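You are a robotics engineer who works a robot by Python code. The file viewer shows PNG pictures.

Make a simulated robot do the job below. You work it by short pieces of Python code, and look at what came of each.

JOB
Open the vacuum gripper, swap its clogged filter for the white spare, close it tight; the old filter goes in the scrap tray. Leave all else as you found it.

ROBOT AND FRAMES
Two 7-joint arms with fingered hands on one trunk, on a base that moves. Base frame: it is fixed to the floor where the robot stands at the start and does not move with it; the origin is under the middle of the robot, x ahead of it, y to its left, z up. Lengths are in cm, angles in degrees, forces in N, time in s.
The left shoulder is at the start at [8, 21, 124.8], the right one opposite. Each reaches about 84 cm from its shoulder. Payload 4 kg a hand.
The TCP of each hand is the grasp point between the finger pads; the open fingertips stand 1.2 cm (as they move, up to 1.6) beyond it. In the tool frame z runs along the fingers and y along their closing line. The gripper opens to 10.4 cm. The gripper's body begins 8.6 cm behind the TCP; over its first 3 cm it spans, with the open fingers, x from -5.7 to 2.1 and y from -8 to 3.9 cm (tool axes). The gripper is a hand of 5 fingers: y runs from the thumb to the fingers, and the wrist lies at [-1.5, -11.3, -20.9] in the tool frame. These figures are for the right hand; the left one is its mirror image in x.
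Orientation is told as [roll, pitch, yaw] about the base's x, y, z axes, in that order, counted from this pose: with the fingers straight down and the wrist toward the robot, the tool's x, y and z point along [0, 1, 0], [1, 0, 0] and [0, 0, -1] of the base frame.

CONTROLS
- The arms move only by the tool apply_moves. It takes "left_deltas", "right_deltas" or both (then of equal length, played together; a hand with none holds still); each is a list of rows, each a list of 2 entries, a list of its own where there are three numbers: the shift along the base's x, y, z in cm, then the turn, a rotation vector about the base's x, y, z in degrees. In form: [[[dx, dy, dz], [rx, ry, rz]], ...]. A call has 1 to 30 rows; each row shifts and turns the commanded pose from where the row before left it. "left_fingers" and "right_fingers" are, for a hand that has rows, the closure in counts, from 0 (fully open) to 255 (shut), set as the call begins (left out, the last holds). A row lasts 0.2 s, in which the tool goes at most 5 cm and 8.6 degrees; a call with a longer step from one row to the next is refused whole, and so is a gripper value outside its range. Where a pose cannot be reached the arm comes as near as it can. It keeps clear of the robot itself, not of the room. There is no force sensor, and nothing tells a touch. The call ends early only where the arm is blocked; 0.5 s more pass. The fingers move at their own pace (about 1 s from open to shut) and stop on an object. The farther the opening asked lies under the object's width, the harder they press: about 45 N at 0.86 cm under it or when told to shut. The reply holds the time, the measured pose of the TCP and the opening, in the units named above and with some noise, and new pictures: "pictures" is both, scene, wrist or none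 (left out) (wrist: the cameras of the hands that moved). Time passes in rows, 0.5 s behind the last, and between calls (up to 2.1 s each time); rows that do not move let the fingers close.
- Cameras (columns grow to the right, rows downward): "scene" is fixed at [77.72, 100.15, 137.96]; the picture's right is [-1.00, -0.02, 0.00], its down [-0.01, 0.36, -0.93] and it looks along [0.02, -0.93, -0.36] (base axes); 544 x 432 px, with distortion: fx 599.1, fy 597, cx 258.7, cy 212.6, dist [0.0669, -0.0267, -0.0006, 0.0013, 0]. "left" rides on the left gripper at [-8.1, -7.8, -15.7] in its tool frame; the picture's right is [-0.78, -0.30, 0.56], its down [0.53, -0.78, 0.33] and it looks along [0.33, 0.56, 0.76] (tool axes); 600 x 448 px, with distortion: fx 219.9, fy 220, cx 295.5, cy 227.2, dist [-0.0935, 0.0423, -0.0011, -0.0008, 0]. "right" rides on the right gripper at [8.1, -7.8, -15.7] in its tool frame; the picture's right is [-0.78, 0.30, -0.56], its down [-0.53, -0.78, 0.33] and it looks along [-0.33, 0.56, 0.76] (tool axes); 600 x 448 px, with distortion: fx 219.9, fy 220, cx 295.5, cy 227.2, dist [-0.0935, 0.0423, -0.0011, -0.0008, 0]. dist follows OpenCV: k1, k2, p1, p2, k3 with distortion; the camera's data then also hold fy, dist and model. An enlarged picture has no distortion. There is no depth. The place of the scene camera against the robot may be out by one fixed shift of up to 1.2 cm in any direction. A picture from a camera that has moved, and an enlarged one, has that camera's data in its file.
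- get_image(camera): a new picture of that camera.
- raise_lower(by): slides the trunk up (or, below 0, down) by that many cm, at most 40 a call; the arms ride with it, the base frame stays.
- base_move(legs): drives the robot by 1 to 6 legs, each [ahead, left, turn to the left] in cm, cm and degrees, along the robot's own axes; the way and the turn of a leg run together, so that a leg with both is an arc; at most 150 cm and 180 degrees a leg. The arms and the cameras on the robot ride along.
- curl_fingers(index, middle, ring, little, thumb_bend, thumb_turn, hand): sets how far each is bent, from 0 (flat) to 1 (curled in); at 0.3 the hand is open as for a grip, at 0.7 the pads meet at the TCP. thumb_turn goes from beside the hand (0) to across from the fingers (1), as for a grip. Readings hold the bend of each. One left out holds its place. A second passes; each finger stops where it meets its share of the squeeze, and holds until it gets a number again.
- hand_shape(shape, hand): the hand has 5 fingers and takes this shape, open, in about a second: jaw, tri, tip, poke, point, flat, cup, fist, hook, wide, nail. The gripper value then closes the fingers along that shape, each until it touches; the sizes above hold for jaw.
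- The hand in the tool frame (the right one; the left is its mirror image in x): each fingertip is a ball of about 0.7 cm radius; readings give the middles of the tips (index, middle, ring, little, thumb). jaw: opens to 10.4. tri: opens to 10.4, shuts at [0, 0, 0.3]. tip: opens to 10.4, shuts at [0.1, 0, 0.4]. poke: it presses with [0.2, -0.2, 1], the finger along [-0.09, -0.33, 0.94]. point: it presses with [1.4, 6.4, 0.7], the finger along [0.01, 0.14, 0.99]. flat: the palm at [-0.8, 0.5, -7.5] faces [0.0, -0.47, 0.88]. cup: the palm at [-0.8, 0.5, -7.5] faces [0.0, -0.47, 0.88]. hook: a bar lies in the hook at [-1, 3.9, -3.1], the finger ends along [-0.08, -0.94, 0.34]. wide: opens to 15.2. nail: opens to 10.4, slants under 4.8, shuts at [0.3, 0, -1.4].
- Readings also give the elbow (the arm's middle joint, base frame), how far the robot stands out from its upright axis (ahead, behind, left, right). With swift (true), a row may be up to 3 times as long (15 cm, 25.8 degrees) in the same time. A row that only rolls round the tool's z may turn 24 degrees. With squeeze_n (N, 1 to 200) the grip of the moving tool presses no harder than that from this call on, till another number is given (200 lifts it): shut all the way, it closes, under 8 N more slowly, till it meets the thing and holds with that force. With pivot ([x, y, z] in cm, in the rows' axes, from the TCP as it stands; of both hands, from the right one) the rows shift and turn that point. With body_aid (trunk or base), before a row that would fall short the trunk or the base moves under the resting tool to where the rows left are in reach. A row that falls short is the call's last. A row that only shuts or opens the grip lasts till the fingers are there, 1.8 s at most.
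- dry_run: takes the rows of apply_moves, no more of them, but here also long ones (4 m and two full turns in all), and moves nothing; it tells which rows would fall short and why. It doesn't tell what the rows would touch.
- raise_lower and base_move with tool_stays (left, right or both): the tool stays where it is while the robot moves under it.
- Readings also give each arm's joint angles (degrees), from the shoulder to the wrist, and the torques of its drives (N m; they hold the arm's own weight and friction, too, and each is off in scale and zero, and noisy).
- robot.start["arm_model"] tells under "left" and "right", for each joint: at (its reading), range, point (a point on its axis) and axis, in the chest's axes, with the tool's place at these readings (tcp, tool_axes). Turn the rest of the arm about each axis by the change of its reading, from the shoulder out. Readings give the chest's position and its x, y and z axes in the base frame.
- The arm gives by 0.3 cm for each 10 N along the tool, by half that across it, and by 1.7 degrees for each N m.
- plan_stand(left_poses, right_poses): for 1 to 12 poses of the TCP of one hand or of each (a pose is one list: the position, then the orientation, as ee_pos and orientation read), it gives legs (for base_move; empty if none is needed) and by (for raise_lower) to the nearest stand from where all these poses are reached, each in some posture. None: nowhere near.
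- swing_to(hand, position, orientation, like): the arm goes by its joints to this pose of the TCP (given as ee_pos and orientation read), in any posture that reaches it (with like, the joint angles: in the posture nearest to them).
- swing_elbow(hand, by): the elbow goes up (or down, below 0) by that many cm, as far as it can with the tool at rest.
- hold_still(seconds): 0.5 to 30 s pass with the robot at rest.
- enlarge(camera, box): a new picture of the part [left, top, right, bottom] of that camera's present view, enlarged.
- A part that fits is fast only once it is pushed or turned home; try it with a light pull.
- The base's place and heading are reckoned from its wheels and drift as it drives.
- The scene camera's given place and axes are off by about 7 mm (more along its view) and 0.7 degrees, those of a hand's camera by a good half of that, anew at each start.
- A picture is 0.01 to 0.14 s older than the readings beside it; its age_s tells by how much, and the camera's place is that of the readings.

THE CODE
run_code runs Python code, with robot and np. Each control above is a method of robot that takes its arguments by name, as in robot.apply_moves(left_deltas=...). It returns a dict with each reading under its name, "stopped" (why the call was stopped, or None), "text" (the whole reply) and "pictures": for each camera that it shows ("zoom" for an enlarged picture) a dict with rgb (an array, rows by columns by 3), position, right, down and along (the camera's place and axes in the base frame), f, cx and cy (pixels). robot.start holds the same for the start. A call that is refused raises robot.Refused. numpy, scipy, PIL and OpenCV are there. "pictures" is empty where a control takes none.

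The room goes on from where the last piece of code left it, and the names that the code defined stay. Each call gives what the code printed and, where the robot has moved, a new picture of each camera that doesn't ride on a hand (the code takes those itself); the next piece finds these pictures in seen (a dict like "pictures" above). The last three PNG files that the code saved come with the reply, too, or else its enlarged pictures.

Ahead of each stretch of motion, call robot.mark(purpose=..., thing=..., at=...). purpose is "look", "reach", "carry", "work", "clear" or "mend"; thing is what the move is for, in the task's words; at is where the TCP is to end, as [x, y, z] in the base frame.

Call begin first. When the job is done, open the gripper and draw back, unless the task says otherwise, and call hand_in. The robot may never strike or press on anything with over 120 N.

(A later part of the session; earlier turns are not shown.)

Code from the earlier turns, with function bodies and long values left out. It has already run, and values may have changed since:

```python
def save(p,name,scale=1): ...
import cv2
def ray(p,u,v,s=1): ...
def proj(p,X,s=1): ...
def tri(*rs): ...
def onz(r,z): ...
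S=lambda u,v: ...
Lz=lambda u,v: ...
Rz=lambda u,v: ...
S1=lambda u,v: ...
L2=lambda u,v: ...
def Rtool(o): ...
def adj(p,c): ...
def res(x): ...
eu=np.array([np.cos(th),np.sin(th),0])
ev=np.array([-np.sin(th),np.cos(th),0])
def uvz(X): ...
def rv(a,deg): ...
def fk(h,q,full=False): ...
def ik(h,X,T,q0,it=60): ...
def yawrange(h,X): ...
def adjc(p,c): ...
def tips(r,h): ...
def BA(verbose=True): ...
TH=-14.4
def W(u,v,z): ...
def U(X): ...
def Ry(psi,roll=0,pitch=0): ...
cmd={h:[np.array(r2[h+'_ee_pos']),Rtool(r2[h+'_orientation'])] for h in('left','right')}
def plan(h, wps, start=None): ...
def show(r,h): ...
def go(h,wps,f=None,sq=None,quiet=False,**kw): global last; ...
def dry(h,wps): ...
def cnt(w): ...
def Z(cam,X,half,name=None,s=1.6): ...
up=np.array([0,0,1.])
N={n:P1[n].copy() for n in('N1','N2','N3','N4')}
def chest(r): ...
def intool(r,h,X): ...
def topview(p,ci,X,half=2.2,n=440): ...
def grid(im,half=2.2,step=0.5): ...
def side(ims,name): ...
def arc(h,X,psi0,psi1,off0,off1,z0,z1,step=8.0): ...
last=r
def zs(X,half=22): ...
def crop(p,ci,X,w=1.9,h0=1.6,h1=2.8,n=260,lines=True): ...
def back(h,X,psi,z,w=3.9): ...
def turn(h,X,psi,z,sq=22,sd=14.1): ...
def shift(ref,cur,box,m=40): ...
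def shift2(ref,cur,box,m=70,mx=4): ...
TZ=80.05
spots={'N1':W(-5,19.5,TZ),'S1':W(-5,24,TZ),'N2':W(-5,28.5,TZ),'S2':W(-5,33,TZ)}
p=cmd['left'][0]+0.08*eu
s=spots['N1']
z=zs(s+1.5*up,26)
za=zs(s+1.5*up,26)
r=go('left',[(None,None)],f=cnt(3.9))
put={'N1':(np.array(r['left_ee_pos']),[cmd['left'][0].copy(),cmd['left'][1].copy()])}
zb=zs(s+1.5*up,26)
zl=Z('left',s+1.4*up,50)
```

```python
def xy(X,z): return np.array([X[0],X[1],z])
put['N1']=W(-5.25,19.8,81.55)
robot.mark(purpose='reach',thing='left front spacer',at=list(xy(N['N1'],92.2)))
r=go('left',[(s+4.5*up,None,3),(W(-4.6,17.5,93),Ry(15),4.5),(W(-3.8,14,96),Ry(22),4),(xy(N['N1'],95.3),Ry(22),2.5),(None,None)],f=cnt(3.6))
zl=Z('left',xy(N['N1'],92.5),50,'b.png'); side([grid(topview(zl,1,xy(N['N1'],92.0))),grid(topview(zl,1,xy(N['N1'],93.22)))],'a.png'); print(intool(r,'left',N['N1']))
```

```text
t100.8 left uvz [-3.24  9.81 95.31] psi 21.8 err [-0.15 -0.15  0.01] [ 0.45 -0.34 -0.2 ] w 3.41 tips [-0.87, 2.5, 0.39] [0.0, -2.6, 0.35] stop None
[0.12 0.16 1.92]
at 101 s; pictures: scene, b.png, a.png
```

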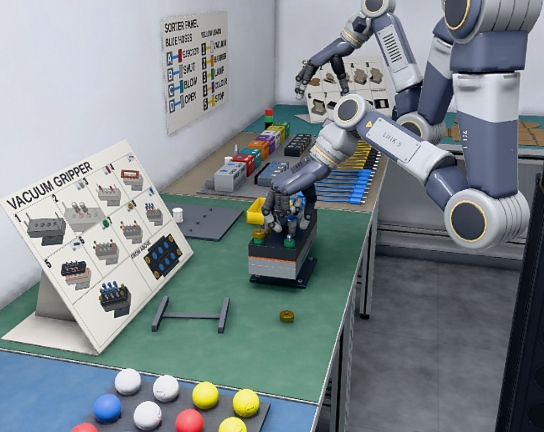

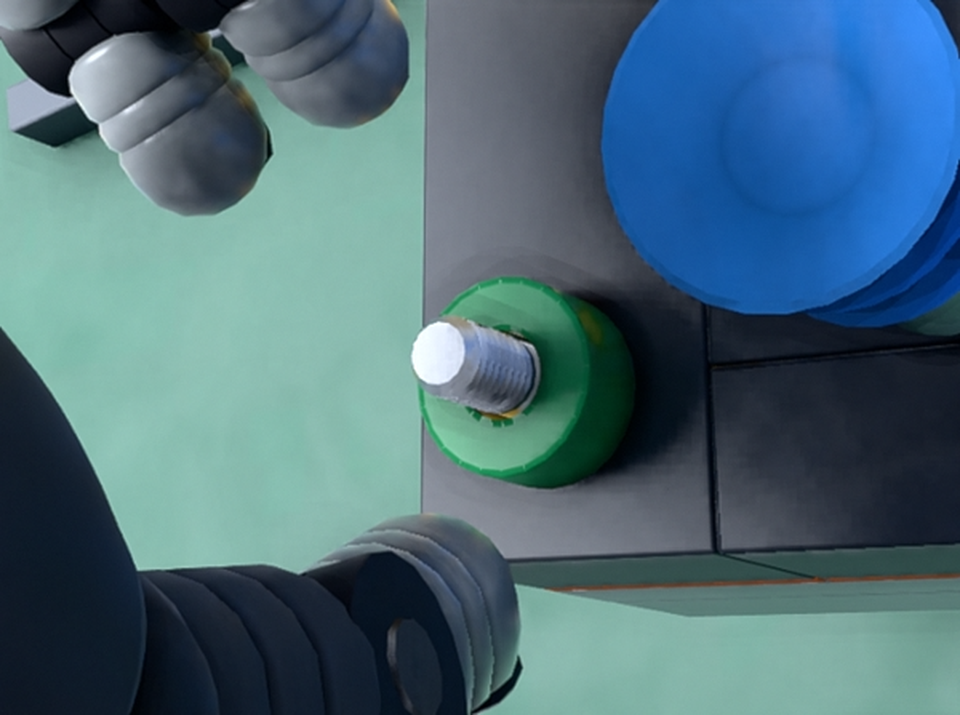

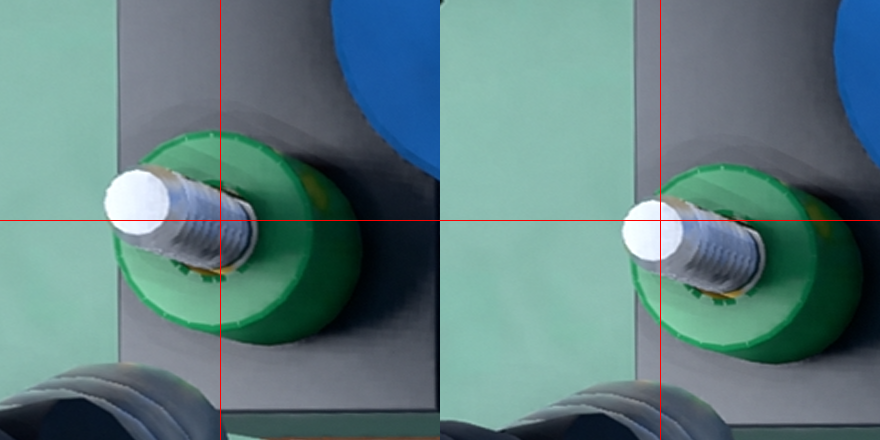

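```python
p=xy(N['N1'],92.27)+0.25*ev+0.02*eu
r=go('left',[(p+1*up,None,2.2),(p,None,1),(None,None)])
za=zs(xy(N['N1'],92),26)
r=go('left',[(None,None)],f=255,sq=10); print(r['left_fingertips'])
zb=zs(xy(N['N1'],92),26); zl=Z('left',xy(N['N1'],92),50,'b.png')
side([crop(za,0,xy(N['N1'],92),n=460,h0=2.2,h1=2.6,w=3),crop(zb,0,xy(N['N1'],92),n=460,h0=2.2,h1=2.6,w=3)],'a.png')
```

```text
t102.3 left uvz [-3.17 10.06 92.19] psi 21.7 err [-0.1  -0.16 -0.08] [ 0.34 -0.26 -0.3 ] w 3.41 tips [-0.87, 2.5, 0.39] [0.0, -2.6, 0.35] stop None
t103.6 left uvz [-3.12 10.09 92.2 ] psi 21.7 err [-0.05 -0.15 -0.07] [ 0.24 -0.27 -0.3 ] w 0.86 tips [-0.84, 1.35, 0.37] [0.03, -1.6, 0.36] stop None
[[-0.84, 1.35, 0.37], [0.89, 0.95, 0.39], [2.46, -0.65, -5.62], [3.64, -0.77, -6.17], [0.03, -1.6, 0.36]]
at 104 s; pictures: scene, b.png, a.png
```

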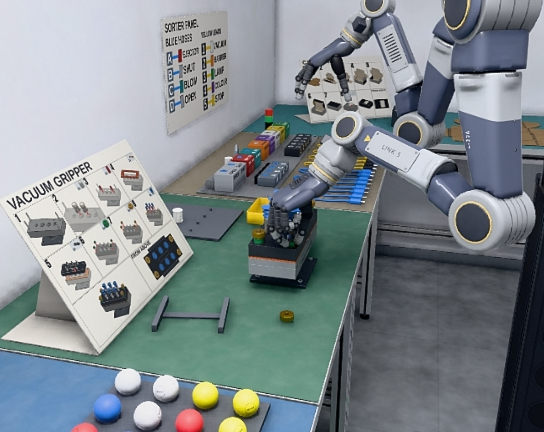

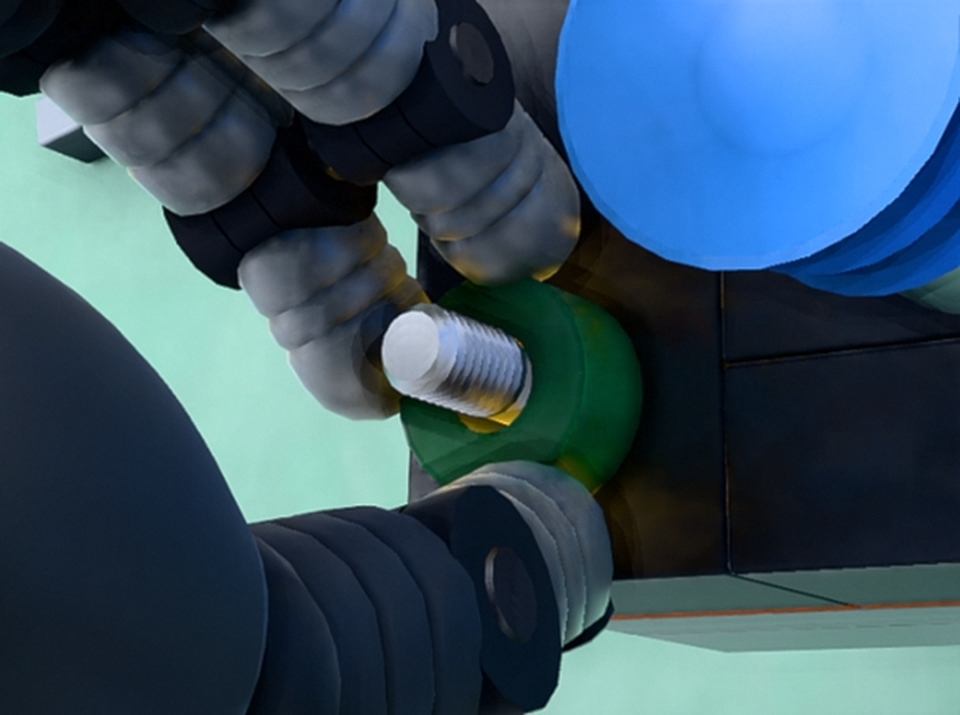

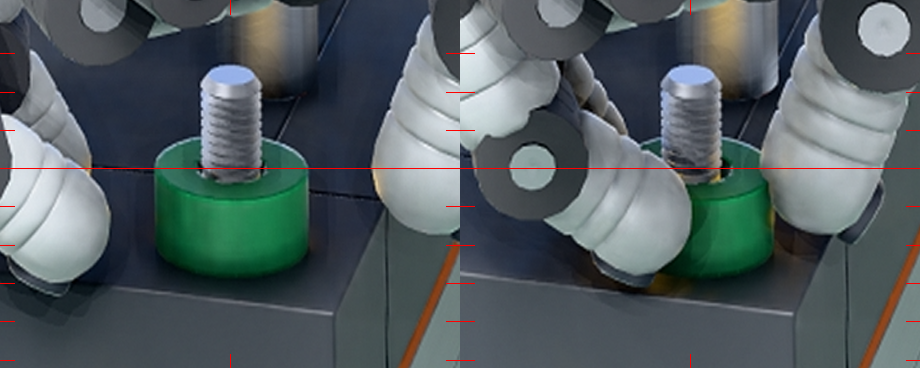

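```python
s=spots['S1']
robot.mark(purpose='carry',thing='left front spacer',at=list(s+1.2*up))
r=go('left',[(p+1.2*up,None,0.4),(p+3.3*up,None,0.6)]); print(r['left_fingertips'])
zb=zs(xy(N['N1'],94),26); zl=Z('left',np.array(r['left_ee_pos'])-1.5*up,55,'b.png')
side([crop(zb,0,xy(N['N1'],94),n=460,h0=2.8,h1=4.2,w=3)],'a.png')
```

```text
t105.3 left uvz [-3.22 10.09 95.34] psi 21.8 err [-0.14 -0.12 -0.23] [ 0.22 -0.17 -0.2 ] w 0.78 tips [-0.9, 1.15, 0.51] [-0.04, -1.49, 0.24] stop None
[[-0.9, 1.15, 0.51], [0.8, 0.9, 0.38], [2.49, -0.43, -6.5], [3.71, -0.42, -7.02], [-0.04, -1.49, 0.24]]
at 105 s; pictures: scene, b.png, a.png
```

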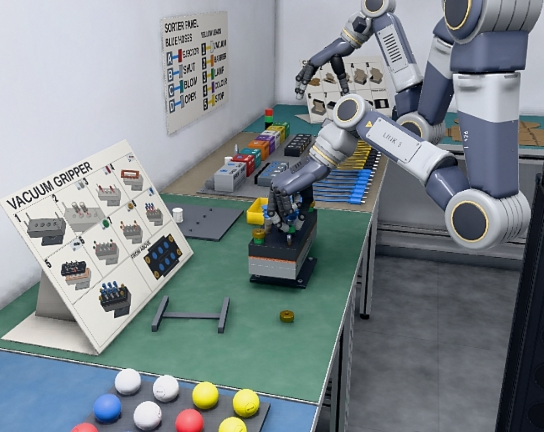

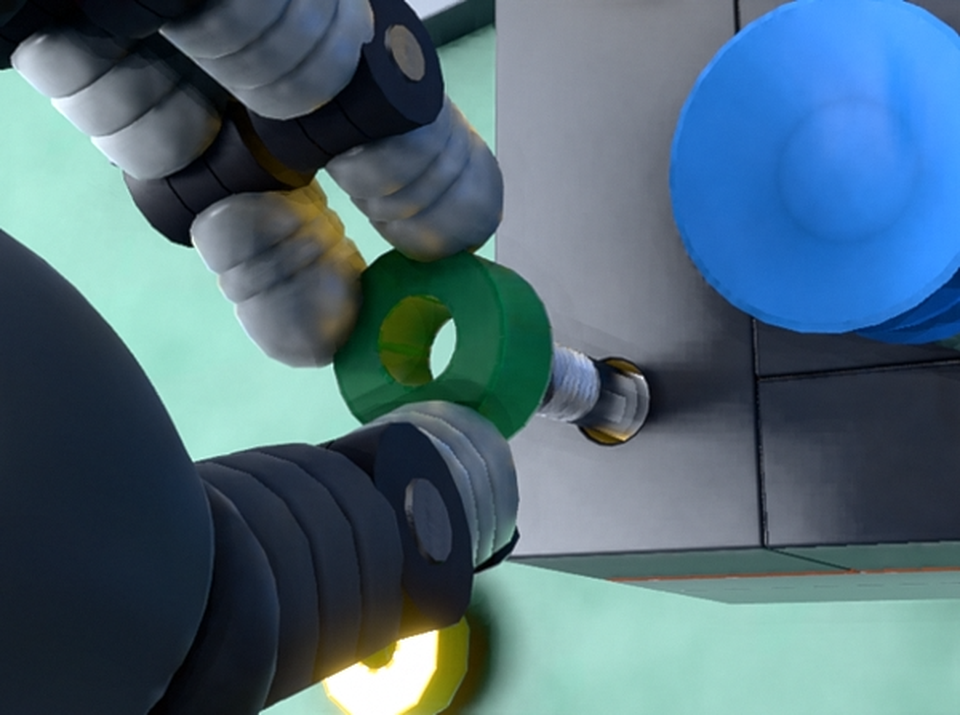

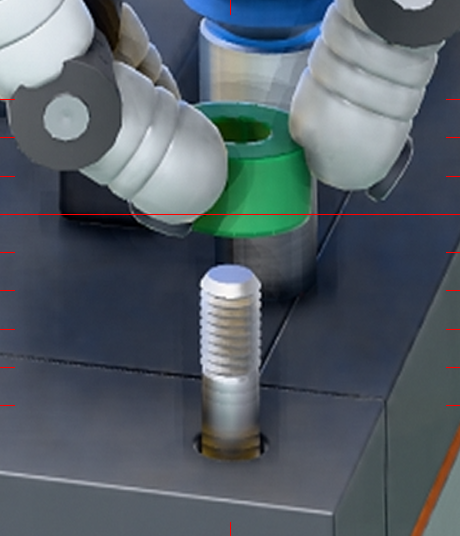

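```python
r=go('left',[(W(-3.8,15,95.8),Ry(20),3.5),(W(-5,22,91),Ry(12),4.5),(s+5*up,Ry(5),4.5),(s+2.2*up,Ry(5),2.5),(s+1.33*up,None,0.5),(None,None)])
za=zs(s+1.0*up,26)
robot.mark(purpose='clear',thing='left front spacer',at=list(s+5*up))
r=go('left',[(None,None)],f=cnt(3.6))
zb=zs(s+1.0*up,26); zl=Z('left',s+1.1*up,50)
side([crop(za,0,s+1.1*up,n=460,h0=2.2,h1=2.6,w=3),crop(zb,0,s+1.1*up,n=460,h0=2.2,h1=2.6,w=3)],'a.png'); side([grid(topview(zl,1,s+1.1*up))],'b.png')
```

```text
t107.7 left uvz [-4.99 23.75 82.04] psi 5.2 err [-0.05 -0.24  0.66] [-0.28 -0.46  0.2 ] w 0.59 tips [-0.77, 0.64, 0.25] [0.05, -0.81, 0.19] stop None
t108.9 left uvz [-5.27 23.98 81.47] psi 5.0 err [-0.26  0.05  0.09] [ 0.15  0.28 -0.  ] w 3.76 tips [-0.82, 2.45, 0.43] [0.0, -2.62, 0.33] stop None
at 109 s; pictures: scene, a.png, b.png
```

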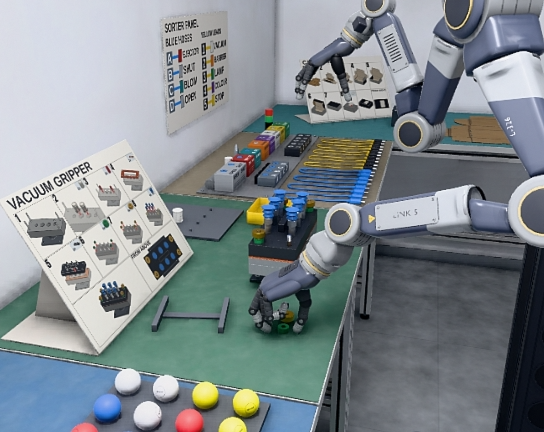

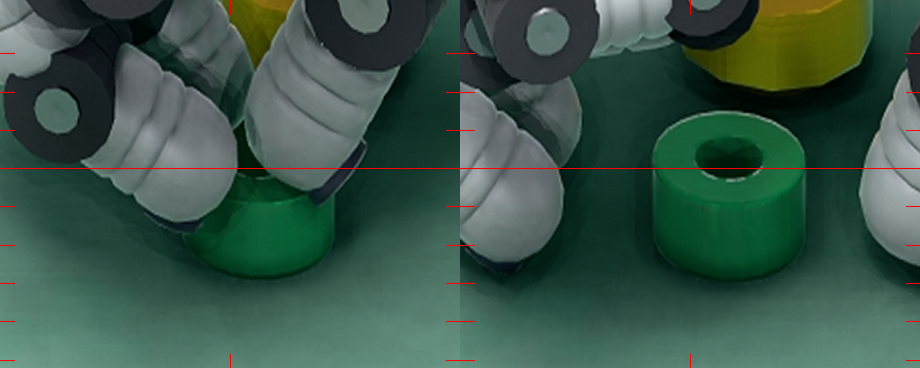

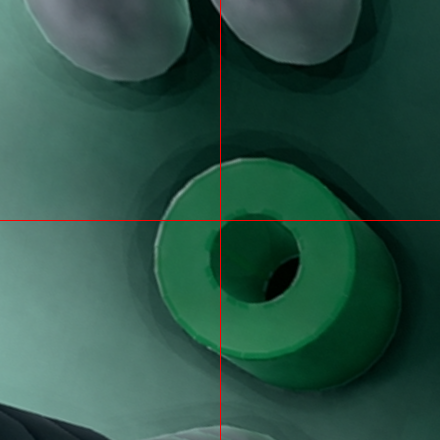

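```python
put['S1']=W(-5.39,23.65,81.15)
robot.mark(purpose='reach',thing='left rear nut',at=list(N['N2']-0.4*up))
r=go('left',[(s+4.5*up,None,3),(W(-3,21,93),Ry(-12),4.5),(W(1,15,98.3),Ry(-36),4),(xy(N['N2'],98.3),Ry(-52),3),(None,None)],f=cnt(3.9))
zl=Z('left',N['N2']+2*up,80,'b.png'); side([grid(topview(zl,1,N['N2']))],'a.png'); print(intool(r,'left',N['N2']),r['left_joint angles'])
```

```text
t112.6 left uvz [ 3.01  9.91 98.49] psi -52.1 err [-0.07 -0.11  0.19] [ 0.09  0.04 -0.1 ] w 3.9 tips [-0.9, 2.67, 0.37] [0.04, -2.72, 0.3] stop None
[ 0.1  -0.06  5.1 ] [-35.0, 13.1, 37.5, 102.1, 21.7, -90.1, -51.1]
at 113 s; pictures: scene, b.png, a.png
```

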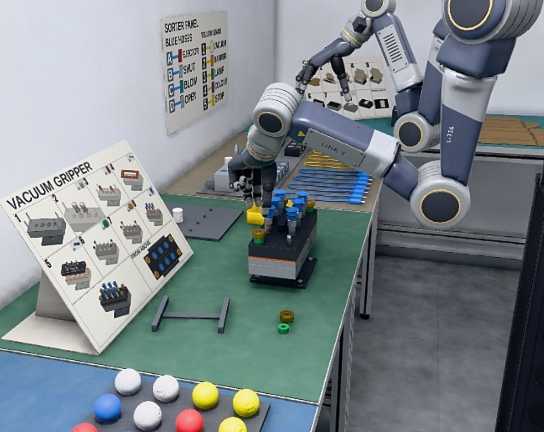

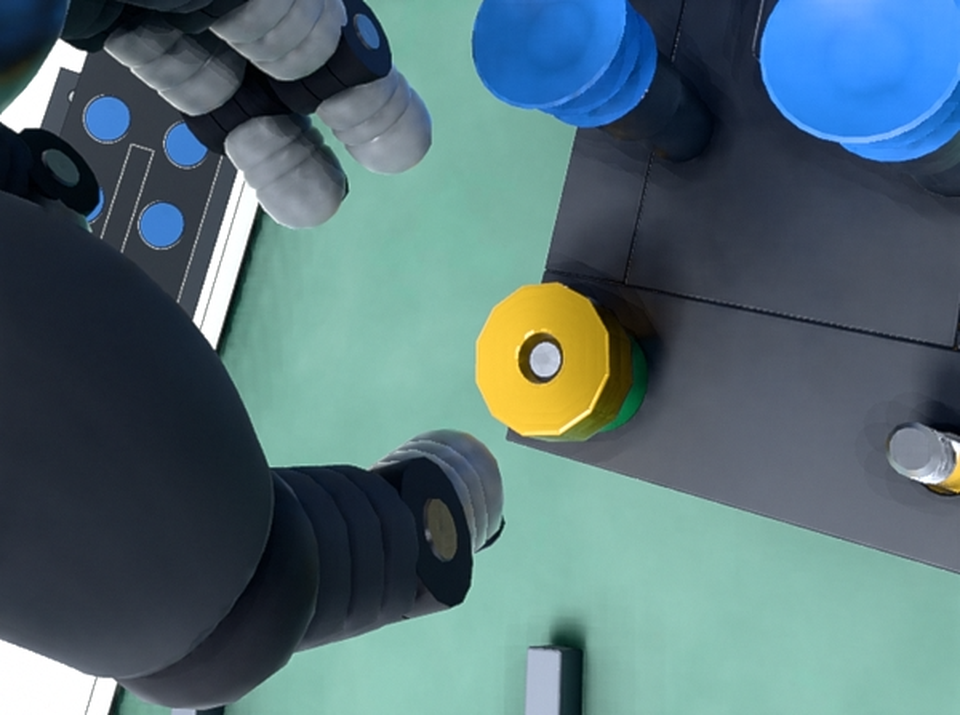

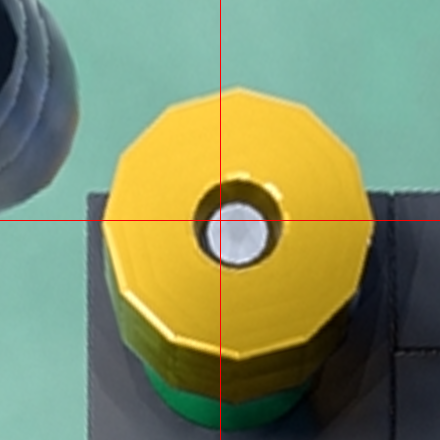

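```python
from scipy.ndimage import map_coordinates, gaussian_filter
def fitring(p,ci,X,kind='nut',rng=0.7,half=2.4,n=480):
    im=topview(p,ci,X,half,n).astype(np.float32); k=n/(2*half); sg=1.6 if ci==1 else 2.5
    gx=np.stack([gaussian_filter(im[...,c],sg,order=(0,1)) for c in range(3)]); gy=np.stack([gaussian_filter(im[...,c],sg,order=(1,0)) for c in range(3)])
    def model(ph):
        P=[];Nn=[];Wt=[]
        if kind=='nut':
            for j in range(12):
                a=np.radians(ph+15+30*j); nrm=np.array([np.cos(a),np.sin(a)]); tg=np.array([-nrm[1],nrm[0]])
                for t in np.linspace(-.28,.28,5): P.append(1.285*nrm+t*tg);Nn.append(nrm);Wt.append(1)
            rs=[(0.45,40,1.0)]
        else: rs=kind
        for r_,m,w in rs:
            for a in np.linspace(0,2*np.pi,m,endpoint=False): nrm=np.array([np.cos(a),np.sin(a)]);P.append(r_*nrm);Nn.append(nrm);Wt.append(w)
        return np.array(P),np.array(Nn),np.array(Wt)
    def score(cs_,ph):
        P,Nn,Wt=model(ph); Q=cs_[:,None,:]+P[None]
        row=(half-Q[...,0])*k-.5; col=(half-Q[...,1])*k-.5
        s=0
        for c in range(3):
            s=s+(map_coordinates(gy[c],[row,col],order=1)*Nn[:,0]+map_coordinates(gx[c],[row,col],order=1)*Nn[:,1])**2
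        return (np.tanh(np.sqrt(s)/8)*Wt).sum(1)/Wt.sum()
    g=np.arange(-rng,rng+1e-6,0.025); cs_=np.array([(a,b) for a in g for b in g]); best=(-1,)
    for ph in (np.arange(0,30,5) if kind=='nut' else [0]):
        s=score(cs_,ph); i=s.argmax()
        if s[i]>best[0]: best=(s[i],cs_[i],ph)
    g=np.arange(-0.03,0.031,0.01); cs_=best[1]+np.array([(a,b) for a in g for b in g]); ph0=best[2]
    for ph in (ph0+np.arange(-4,4.1,1) if kind=='nut' else [0]):
        s=score(cs_,ph); i=s.argmax()
        if s[i]>=best[0]: best=(s[i],cs_[i],ph)
    P,_,_=model(best[2]); v=im.astype(np.uint8).copy()
    for q in P+best[1]: cv2.circle(v,(int((half-q[1])*k),int((half-q[0])*k)),2,(255,0,0),-1)
    return np.array(X)+best[1][0]*eu+best[1][1]*ev,best[2]%30,best[0],cv2.resize(v,(260,260),interpolation=cv2.INTER_AREA)
CI={'left':1,'right':2}
def seek(h,X,kind='nut',rng=0.7,r=None,tag=''):
    z=Z(h,X,50); Xm,ph,sc,v=fitring(z,CI[h],X,kind,rng); t=intool(r or last,h,Xm)
    print(f'  {tag} seen uvz',U(Xm),'phase %.0f score %.2f'%(ph,sc),'in tool',t); return Xm,ph,v,t
X2=N['N2']+0.03*eu-0.08*ev; tv=[]
r=go('left',[(xy(X2,95.5),None,3),(xy(X2,93.05),None,1.5),(None,None)])
a=seek('left',N['N2']); tv.append(a[2]); za=zs(N['N2'])
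zc=Z('left',N['N2']+2*up,90,'b.png')
side(tv,'a.png')
```

```text
t113.6 left uvz [ 2.88  9.71 93.  ] psi -52.1 err [-0.26 -0.18 -0.05] [ 0.05  0.13 -0.1 ] w 3.9 tips [-0.9, 2.67, 0.37] [0.04, -2.72, 0.3] stop None
   seen uvz [ 3.03 10.04 93.39] phase 0 score 0.93 in tool [ 0.32 -0.17 -0.39]
at 114 s; pictures: scene, b.png, a.png
```

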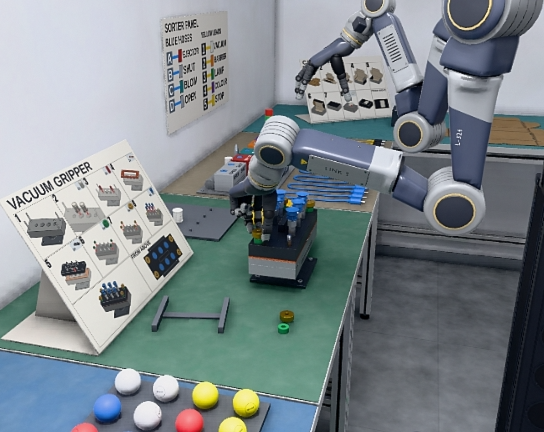

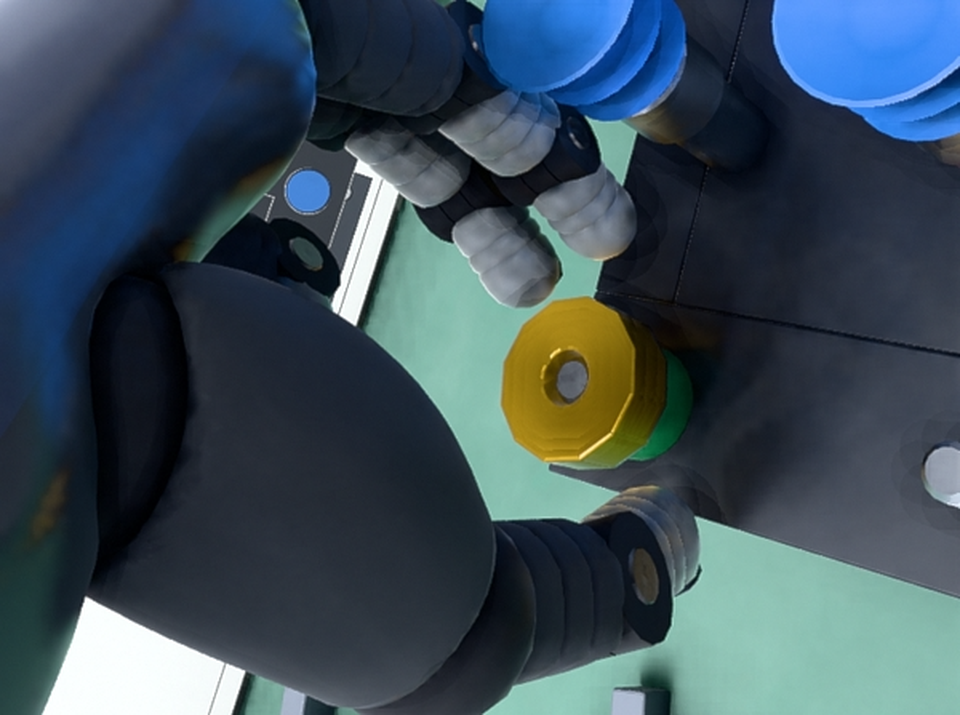

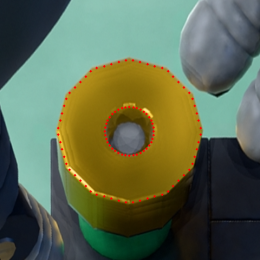

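```python
def centre(h,t,want=(0.03,0.0),gain=0.7):
    d=np.array([t[0]-want[0],t[1]-want[1],0])*gain; return cmd[h][1]@d
Xs=cmd['left'][0]+centre('left',a[3]); tv=[]
r=go('left',[(Xs,None)]); 
robot.mark(purpose='work',thing='left rear nut',at=list(xy(N['N2'],93.1)))
Xe=N['N2']-0.05*eu+0.2*ev
r=go('left',[(None,None),(None,None),(xy(Xs*0.8+Xe*0.2,93.07),Ry(-32),4,7),(xy(Xe,93.12),Ry(46),4,13.1)],f=255,sq=22); print(r['left_fingertips'])
a=seek('left',N['N2']+0.03*up); tv.append(a[2]); zb=zs(N['N2'])
zc=Z('left',N['N2']+2*up,90,'b.png')
side(tv,'a.png'); side([crop(za,0,N['N2']),crop(zb,0,N['N2'])],'c.png')
```

```text
t114.3 left uvz [ 3.06  9.9  93.09] psi -52.1 err [-0.17 -0.23  0.04] [ 0.05  0.13 -0.1 ] w 3.9 tips [-0.9, 2.67, 0.37] [0.04, -2.72, 0.3] stop None
t118.0 left uvz [ 3.07  9.93 93.13] psi 46.2 err [-0.01 -0.3   0.01] [-0.03 -0.14  0.2 ] w 1.56 tips [-0.93, 1.57, 0.38] [0.14, -1.62, 0.24] stop None
[[-0.93, 1.57, 0.38], [0.87, 1.56, 0.36], [2.47, -0.55, -6.61], [3.67, -0.5, -7.07], [0.14, -1.62, 0.24]]
   seen uvz [ 2.94  9.93 93.42] phase 9 score 0.90 in tool [ 0.09 -0.09 -0.29]
at 118 s; pictures: scene, b.png, a.png, c.png
```

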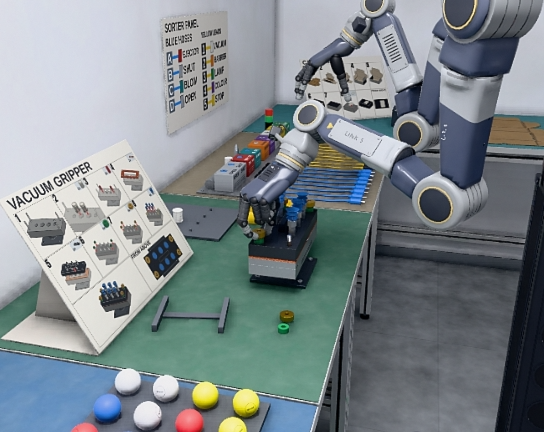

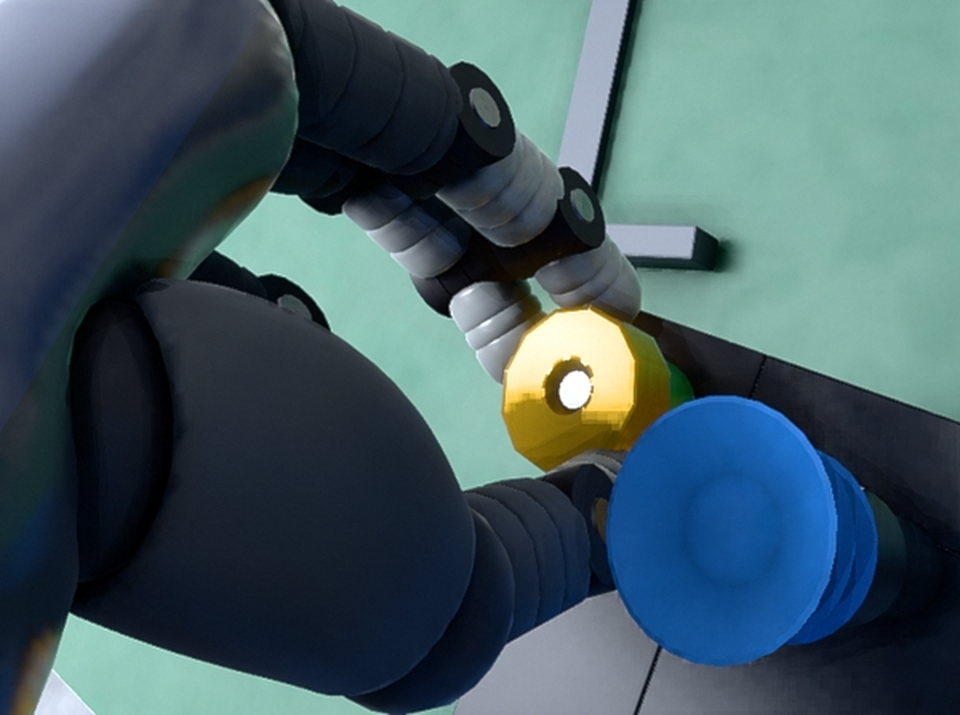

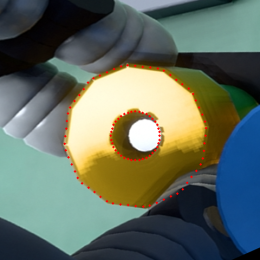

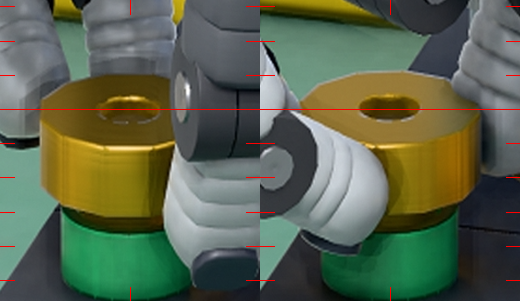

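```python
PITCH=0.125
def strokes(h,n,S,pull=0.0,sq=22,verbose=True):
    # S: state dict with nut, psi0 (grip), psi1 (end), Xs, Xe, turned (deg open from tight), ph
    tv=[]; sg=np.sign(S['psi1']-S['psi0']); d=abs(S['psi1']-S['psi0'])
    for k in range(n):
        X=N[S['nut']]; rise=S['turned']/360*PITCH; zg=X[2]+rise-S.get('deep',0.33)
        r=back(h,S['Xs'],S['psi0'],zg)
        z=Z(h,X,50); Xm,ph0,sc,v=fitring(z,CI[h],X+rise*up); t=intool(r,h,Xm)
        if sc>0.6: S['Xs']=S['Xs']+centre(h,t,gain=0.5)
        dz=sg*d/360*PITCH
        r=go(h,[(None,None),(None,None),(xy(S['Xe'],zg+dz+pull),Ry(S['psi1']),4,14.3)],f=255,sq=sq,quiet=True)
        z=Z(h,X,50); Xm,ph1,sc1,v1=fitring(z,CI[h],X+(rise+dz)*up); t1=intool(r,h,Xm)
        if sc1>0.6 and not pull: S['Xe']=S['Xe']+centre(h,t1,gain=0.4)
        slip=((sg*(ph1-ph0)-d+15)%30)-15
        S['turned']+=sg*(d+slip); tv=[v,v1]
        print(f"t{r['t']} turned {S['turned']:.0f} slip {slip:.0f} ph {ph0:.0f}>{ph1:.0f} sc {sc:.2f} {sc1:.2f} start",t,'end',t1,'w',r[h+'_grip_width'],'psi %.1f'%(r[h+'_orientation'][2]-TH),'zerr %.2f'%(r[h+'_ee_pos'][2]-cmd[h][0][2]))
    return tv
S2=dict(nut='N2',psi0=-52,psi1=46,Xs=Xs.copy(),Xe=Xe.copy(),turned=99)
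tv=strokes('left',10,S2)
zb=zs(N['N2']); side([crop(zb,0,N['N2'],n=400)],'a.png'); side(tv,'b.png')
```

```text
t125.0 turned 202 slip 5 ph 29>12 sc 0.78 0.92 start [ 0.18  0.09 -0.39] end [ 0.12  0.3  -0.47] w 1.85 psi 46.3 zerr -0.14
t131.2 turned 299 slip -1 ph 15>22 sc 0.90 0.87 start [ 0.2  -0.01 -0.37] end [ 0.13 -0.04 -0.44] w 1.74 psi 46.1 zerr -0.11
t137.2 turned 392 slip -5 ph 23>26 sc 0.89 0.90 start [-0.11  0.18 -0.44] end [ 0.02  0.15 -0.42] w 1.64 psi 46.1 zerr -0.09
t142.8 turned 485 slip -5 ph 27>0 sc 0.88 0.87 start [-0.14 -0.12 -0.39] end [ 0.14 -0.08 -0.51] w 1.68 psi 45.9 zerr -0.18
t148.8 turned 591 slip 8 ph 29>15 sc 0.82 0.89 start [ 0.13  0.03 -0.44] end [ 0.16  0.04 -0.49] w 1.68 psi 45.8 zerr -0.16
t154.4 turned 688 slip -1 ph 4>11 sc 0.85 0.89 start [-0.    0.03 -0.43] end [ 0.12  0.1  -0.48] w 1.64 psi 45.8 zerr -0.15
t160.4 turned 793 slip 7 ph 9>24 sc 0.82 0.88 start [ 0.07  0.17 -0.55] end [ 0.01 -0.02 -0.58] w 1.57 psi 45.6 zerr -0.25
t166.7 turned 888 slip -3 ph 23>28 sc 0.88 0.85 start [-0.05 -0.07 -0.55] end [-0.03 -0.08 -0.49] w 1.29 psi 46.1 zerr -0.16
t172.8 turned 987 slip 1 ph 29>8 sc 0.87 0.89 start [ 0.   -0.23 -0.58] end [ 0.15 -0.01 -0.56] w 1.54 psi 46.0 zerr -0.23
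t178.4 turned 1084 slip -1 ph 9>16 sc 0.87 0.90 start [ 0.12 -0.02 -0.5 ] end [ 0.12 -0.02 -0.45] w 1.73 psi 45.6 zerr -0.12
at 178 s; pictures: scene, a.png, b.png
```

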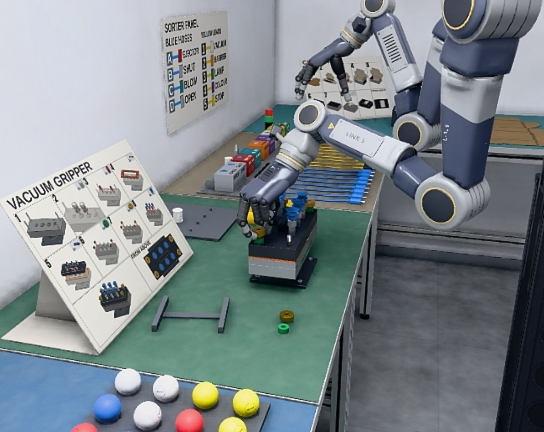

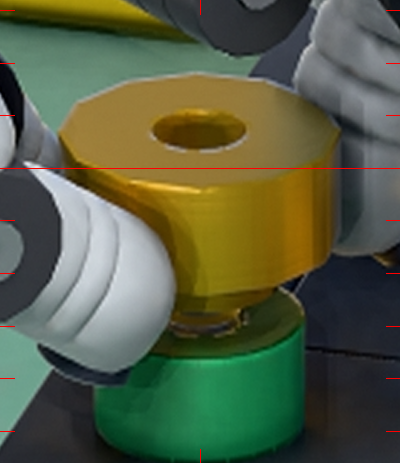

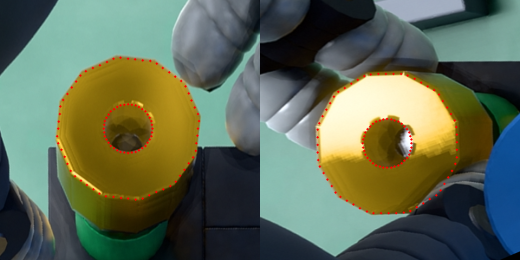

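```python
S2['turned']=1056
ref2=crop(zb,0,N['N2'],lines=False); ims=[]
for k in range(3):
    tv=strokes('left',1,S2,pull=0.33)
    z=zs(N['N2']); d=shift2(ref2,crop(z,0,N['N2'],lines=False),(96,66,166,102),mx=10); ims.append(crop(z,0,N['N2'])); print(np.round(d,3),0.366+d[1])
    if 0.366+d[1]>S2['turned']/360*PITCH+0.08 or d[2]<0.5: break
side(ims,'a.png'); side(tv,'b.png')
```

```text
t184.3 turned 1154 slip 0 ph 19>27 sc 0.87 0.91 start [-0.03  0.22 -0.55] end [ 0.14 -0.03 -0.6 ] w 1.42 psi 45.5 zerr -0.59
[0.   0.03 0.97] 0.39964452536691697
t189.8 turned 1241 slip -11 ph 28>25 sc 0.84 0.44 start [ 0.08  0.13 -0.82] end [-0.82  0.25 -0.14] w 1.4 psi 46.2 zerr -0.14
[0.15 0.51 0.36] 0.8779610841151827
at 190 s; pictures: scene, a.png, b.png
```

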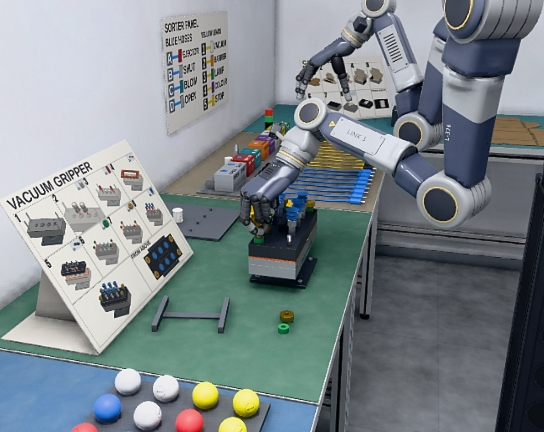

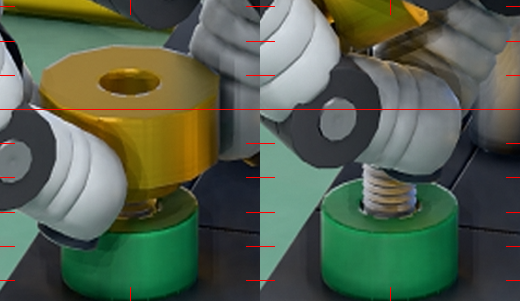

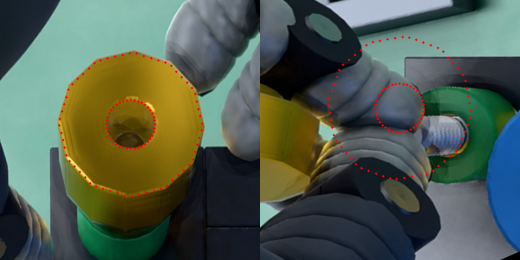

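```python
print(last['left_fingertips'],last['left_bend'],last['left_ee_pos'],last['left_orientation'])
ZSa=Z('scene',N['N2']+2.5*up,30,'a.png'); ZLa=Z('left',N['N2']+2.5*up,70,'b.png'); ZRa=Z('right',N['N2']+2.5*up,50,'c.png')
```

```text
[[-0.81, 0.39, 0.04], [0.84, 0.47, -0.07], [2.47, -0.49, -6.52], [3.78, -0.59, -7.12], [-0.12, -0.21, -0.17]] [0.72, 0.72, 1.0, 1.0, 0.65, 1.0] [79.59, -9.97, 93.69] [-0.1, -0.5, 31.8]
at 190 s; pictures: a.png, b.png, c.png
```

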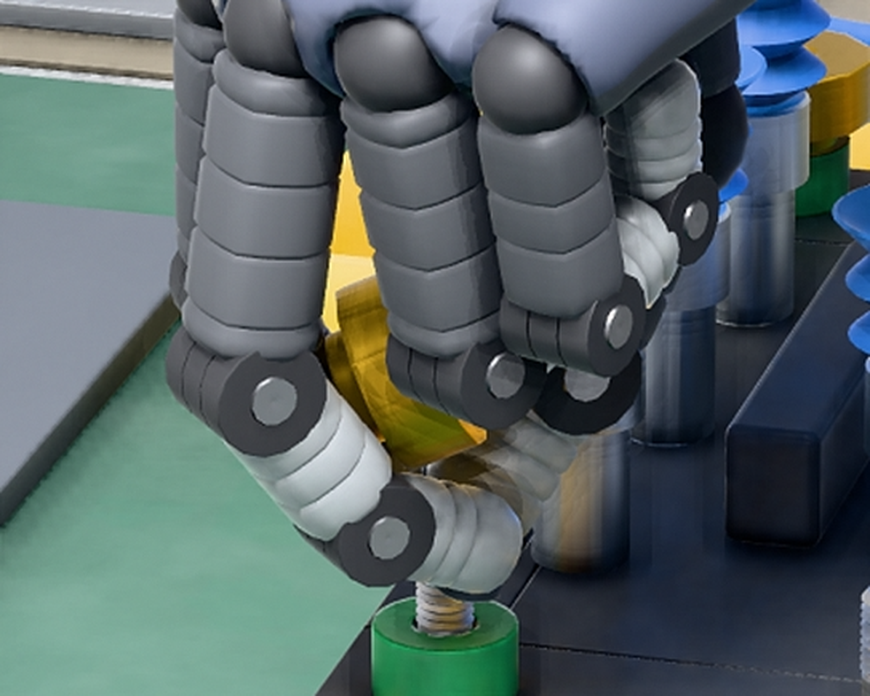

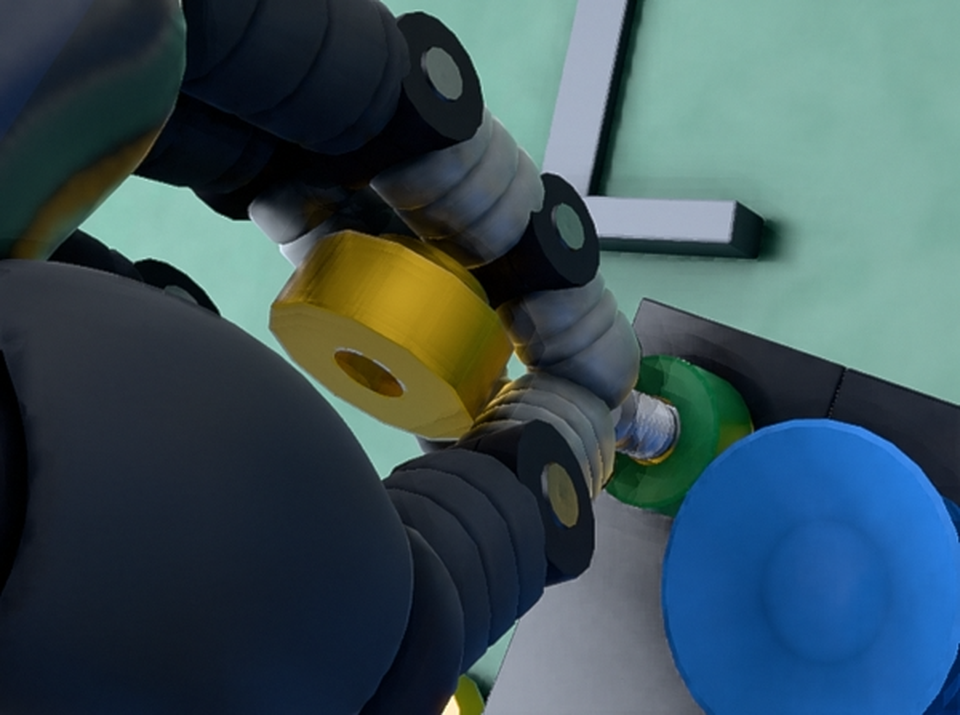

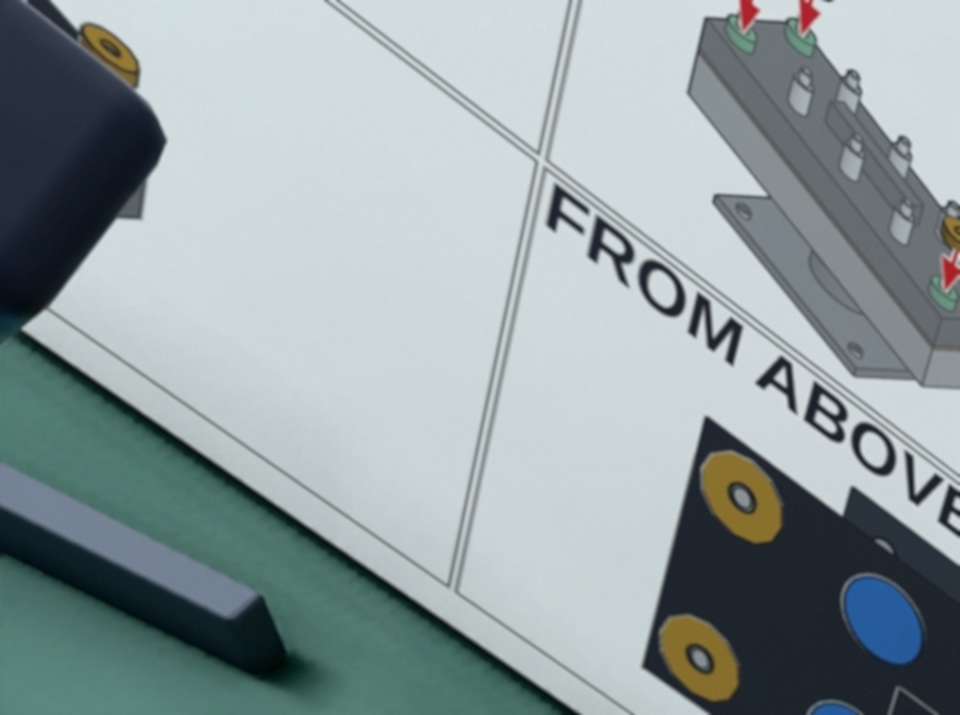

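```python
s=spots['N2']=W(-2.5,30,80.15)
robot.mark(purpose='mend',thing='left rear nut',at=list(s+1.1*up))
p=cmd['left'][0]
r=go('left',[(p+0.6*up,None,0.3),(p+2.2*up,None,0.55)])
ZLa=Z('left',np.array(r['left_ee_pos'])+2*up,70,'a.png'); print(r['left_fingertips'])
```

```text
t191.4 left uvz [ 2.78 10.41 95.49] psi 45.9 err [-0.16 -0.06 -0.54] [ 0.33 -0.15 -0.1 ] w 0.14 tips [-0.81, 0.38, 0.32] [-0.1, -0.24, 0.12] stop None
[[-0.81, 0.38, 0.32], [0.9, 0.33, 0.21], [2.52, -0.38, -6.56], [3.74, -0.47, -7.12], [-0.1, -0.24, 0.12]]
at 191 s; pictures: scene, a.png
```

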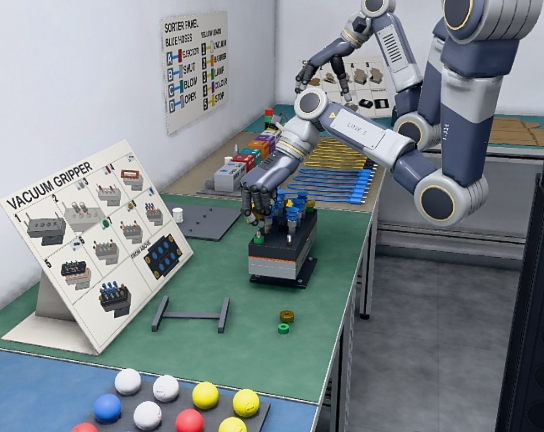

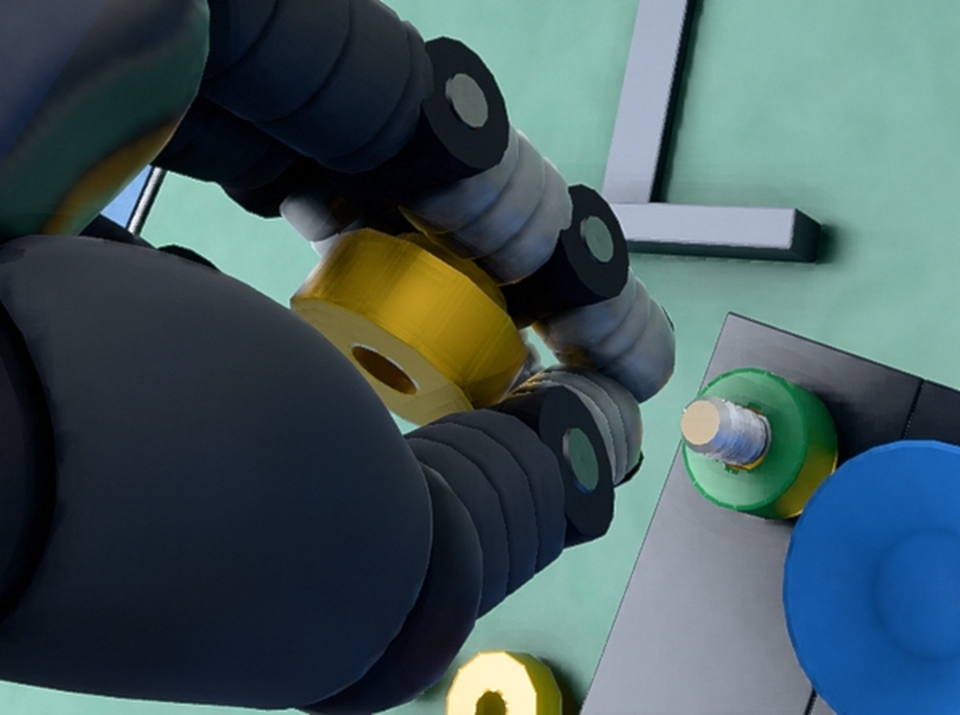

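```python
import re,ast
def aim(h):
    t=robot.dry_run(**{h+'_deltas':[[[0,0,0],[0,0,0]]]})['text']
    T=np.array(ast.literal_eval(re.search(r'\(base frame\): (\[\[.*?\]\])',t).group(1)))
    return (T-np.array(last[h+'_fingertips'])@cmd[h][1].T).mean(0)
print(aim('left'),cmd['left'][0],last['left_ee_pos'],last['chest position'],last['trunk travel left (down, up)'],last['left_joint torques'])
print(aim('right'),cmd['right'][0],last['right_ee_pos'])
```

```text
[79.62 -9.86 95.61] [79.88 -9.77 96.03] [79.72, -9.83, 95.49] [34.46, -9.01, 135.74] [-73.3, 10.7] [-0.01, 6.95, -1.03, 7.55, -0.91, 0.35, -0.12]
[ 64.85 -47.4  113.22] [ 64.87 -47.44 113.11] [64.93, -47.61, 113.19]
at 191 s; pictures: scene
```

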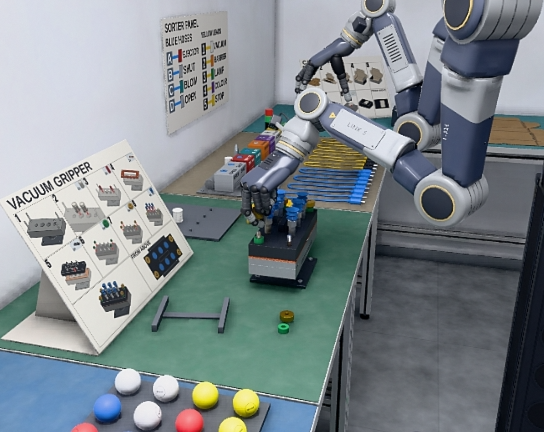

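```python
def go(h,wps,f=None,sq=None,quiet=False,sync=True,**kw):
    global last
    if sync:
        a_=aim(h); dd=a_-cmd[h][0]
        if np.linalg.norm(dd)>0.07:
            cmd[h][0]=a_
            if not quiet: print('   resync',dd)
    rows,end=plan(h,wps); a={h+'_deltas':rows}
    if f is not None: a[h+'_fingers']=int(f)
    if sq is not None: a['squeeze_n']=sq
    r=robot.apply_moves(**a,**kw); cmd[h]=end; last=r
    if not quiet or r['stopped']: show(r,h)
    if r['stopped']: print(r['text']); raise RuntimeError('stopped')
    return r
r=go('left',[(W(2.6,11.5,95.8),None,0.7),(W(1.5,16,95.3),None,1.6),(W(-1.2,25,90.5),None,2.2),(s+5*up,None,2),(s+2*up,None,1.2),(s+1.45*up,None,0.5)])
ZLa=Z('left',np.array(r['left_ee_pos'])+1.5*up,70,'a.png'); ZSa=Z('scene',s+2.5*up,30,'b.png'); print(r['left_fingertips'])
```

```text
resync [-0.26 -0.09 -0.41]
t196.3 left uvz [-2.51 30.14 81.67] psi 45.8 err [0.02 0.14 0.07] [ 0.24 -0.2  -0.2 ] w 0.0 tips [-0.94, 0.29, 0.42] [-0.1, -0.24, 0.12] stop None
[[-0.94, 0.29, 0.42], [0.86, 0.25, 0.16], [2.52, -0.38, -6.56], [3.74, -0.47, -7.12], [-0.1, -0.24, 0.12]]
at 196 s; pictures: scene, a.png, b.png
```

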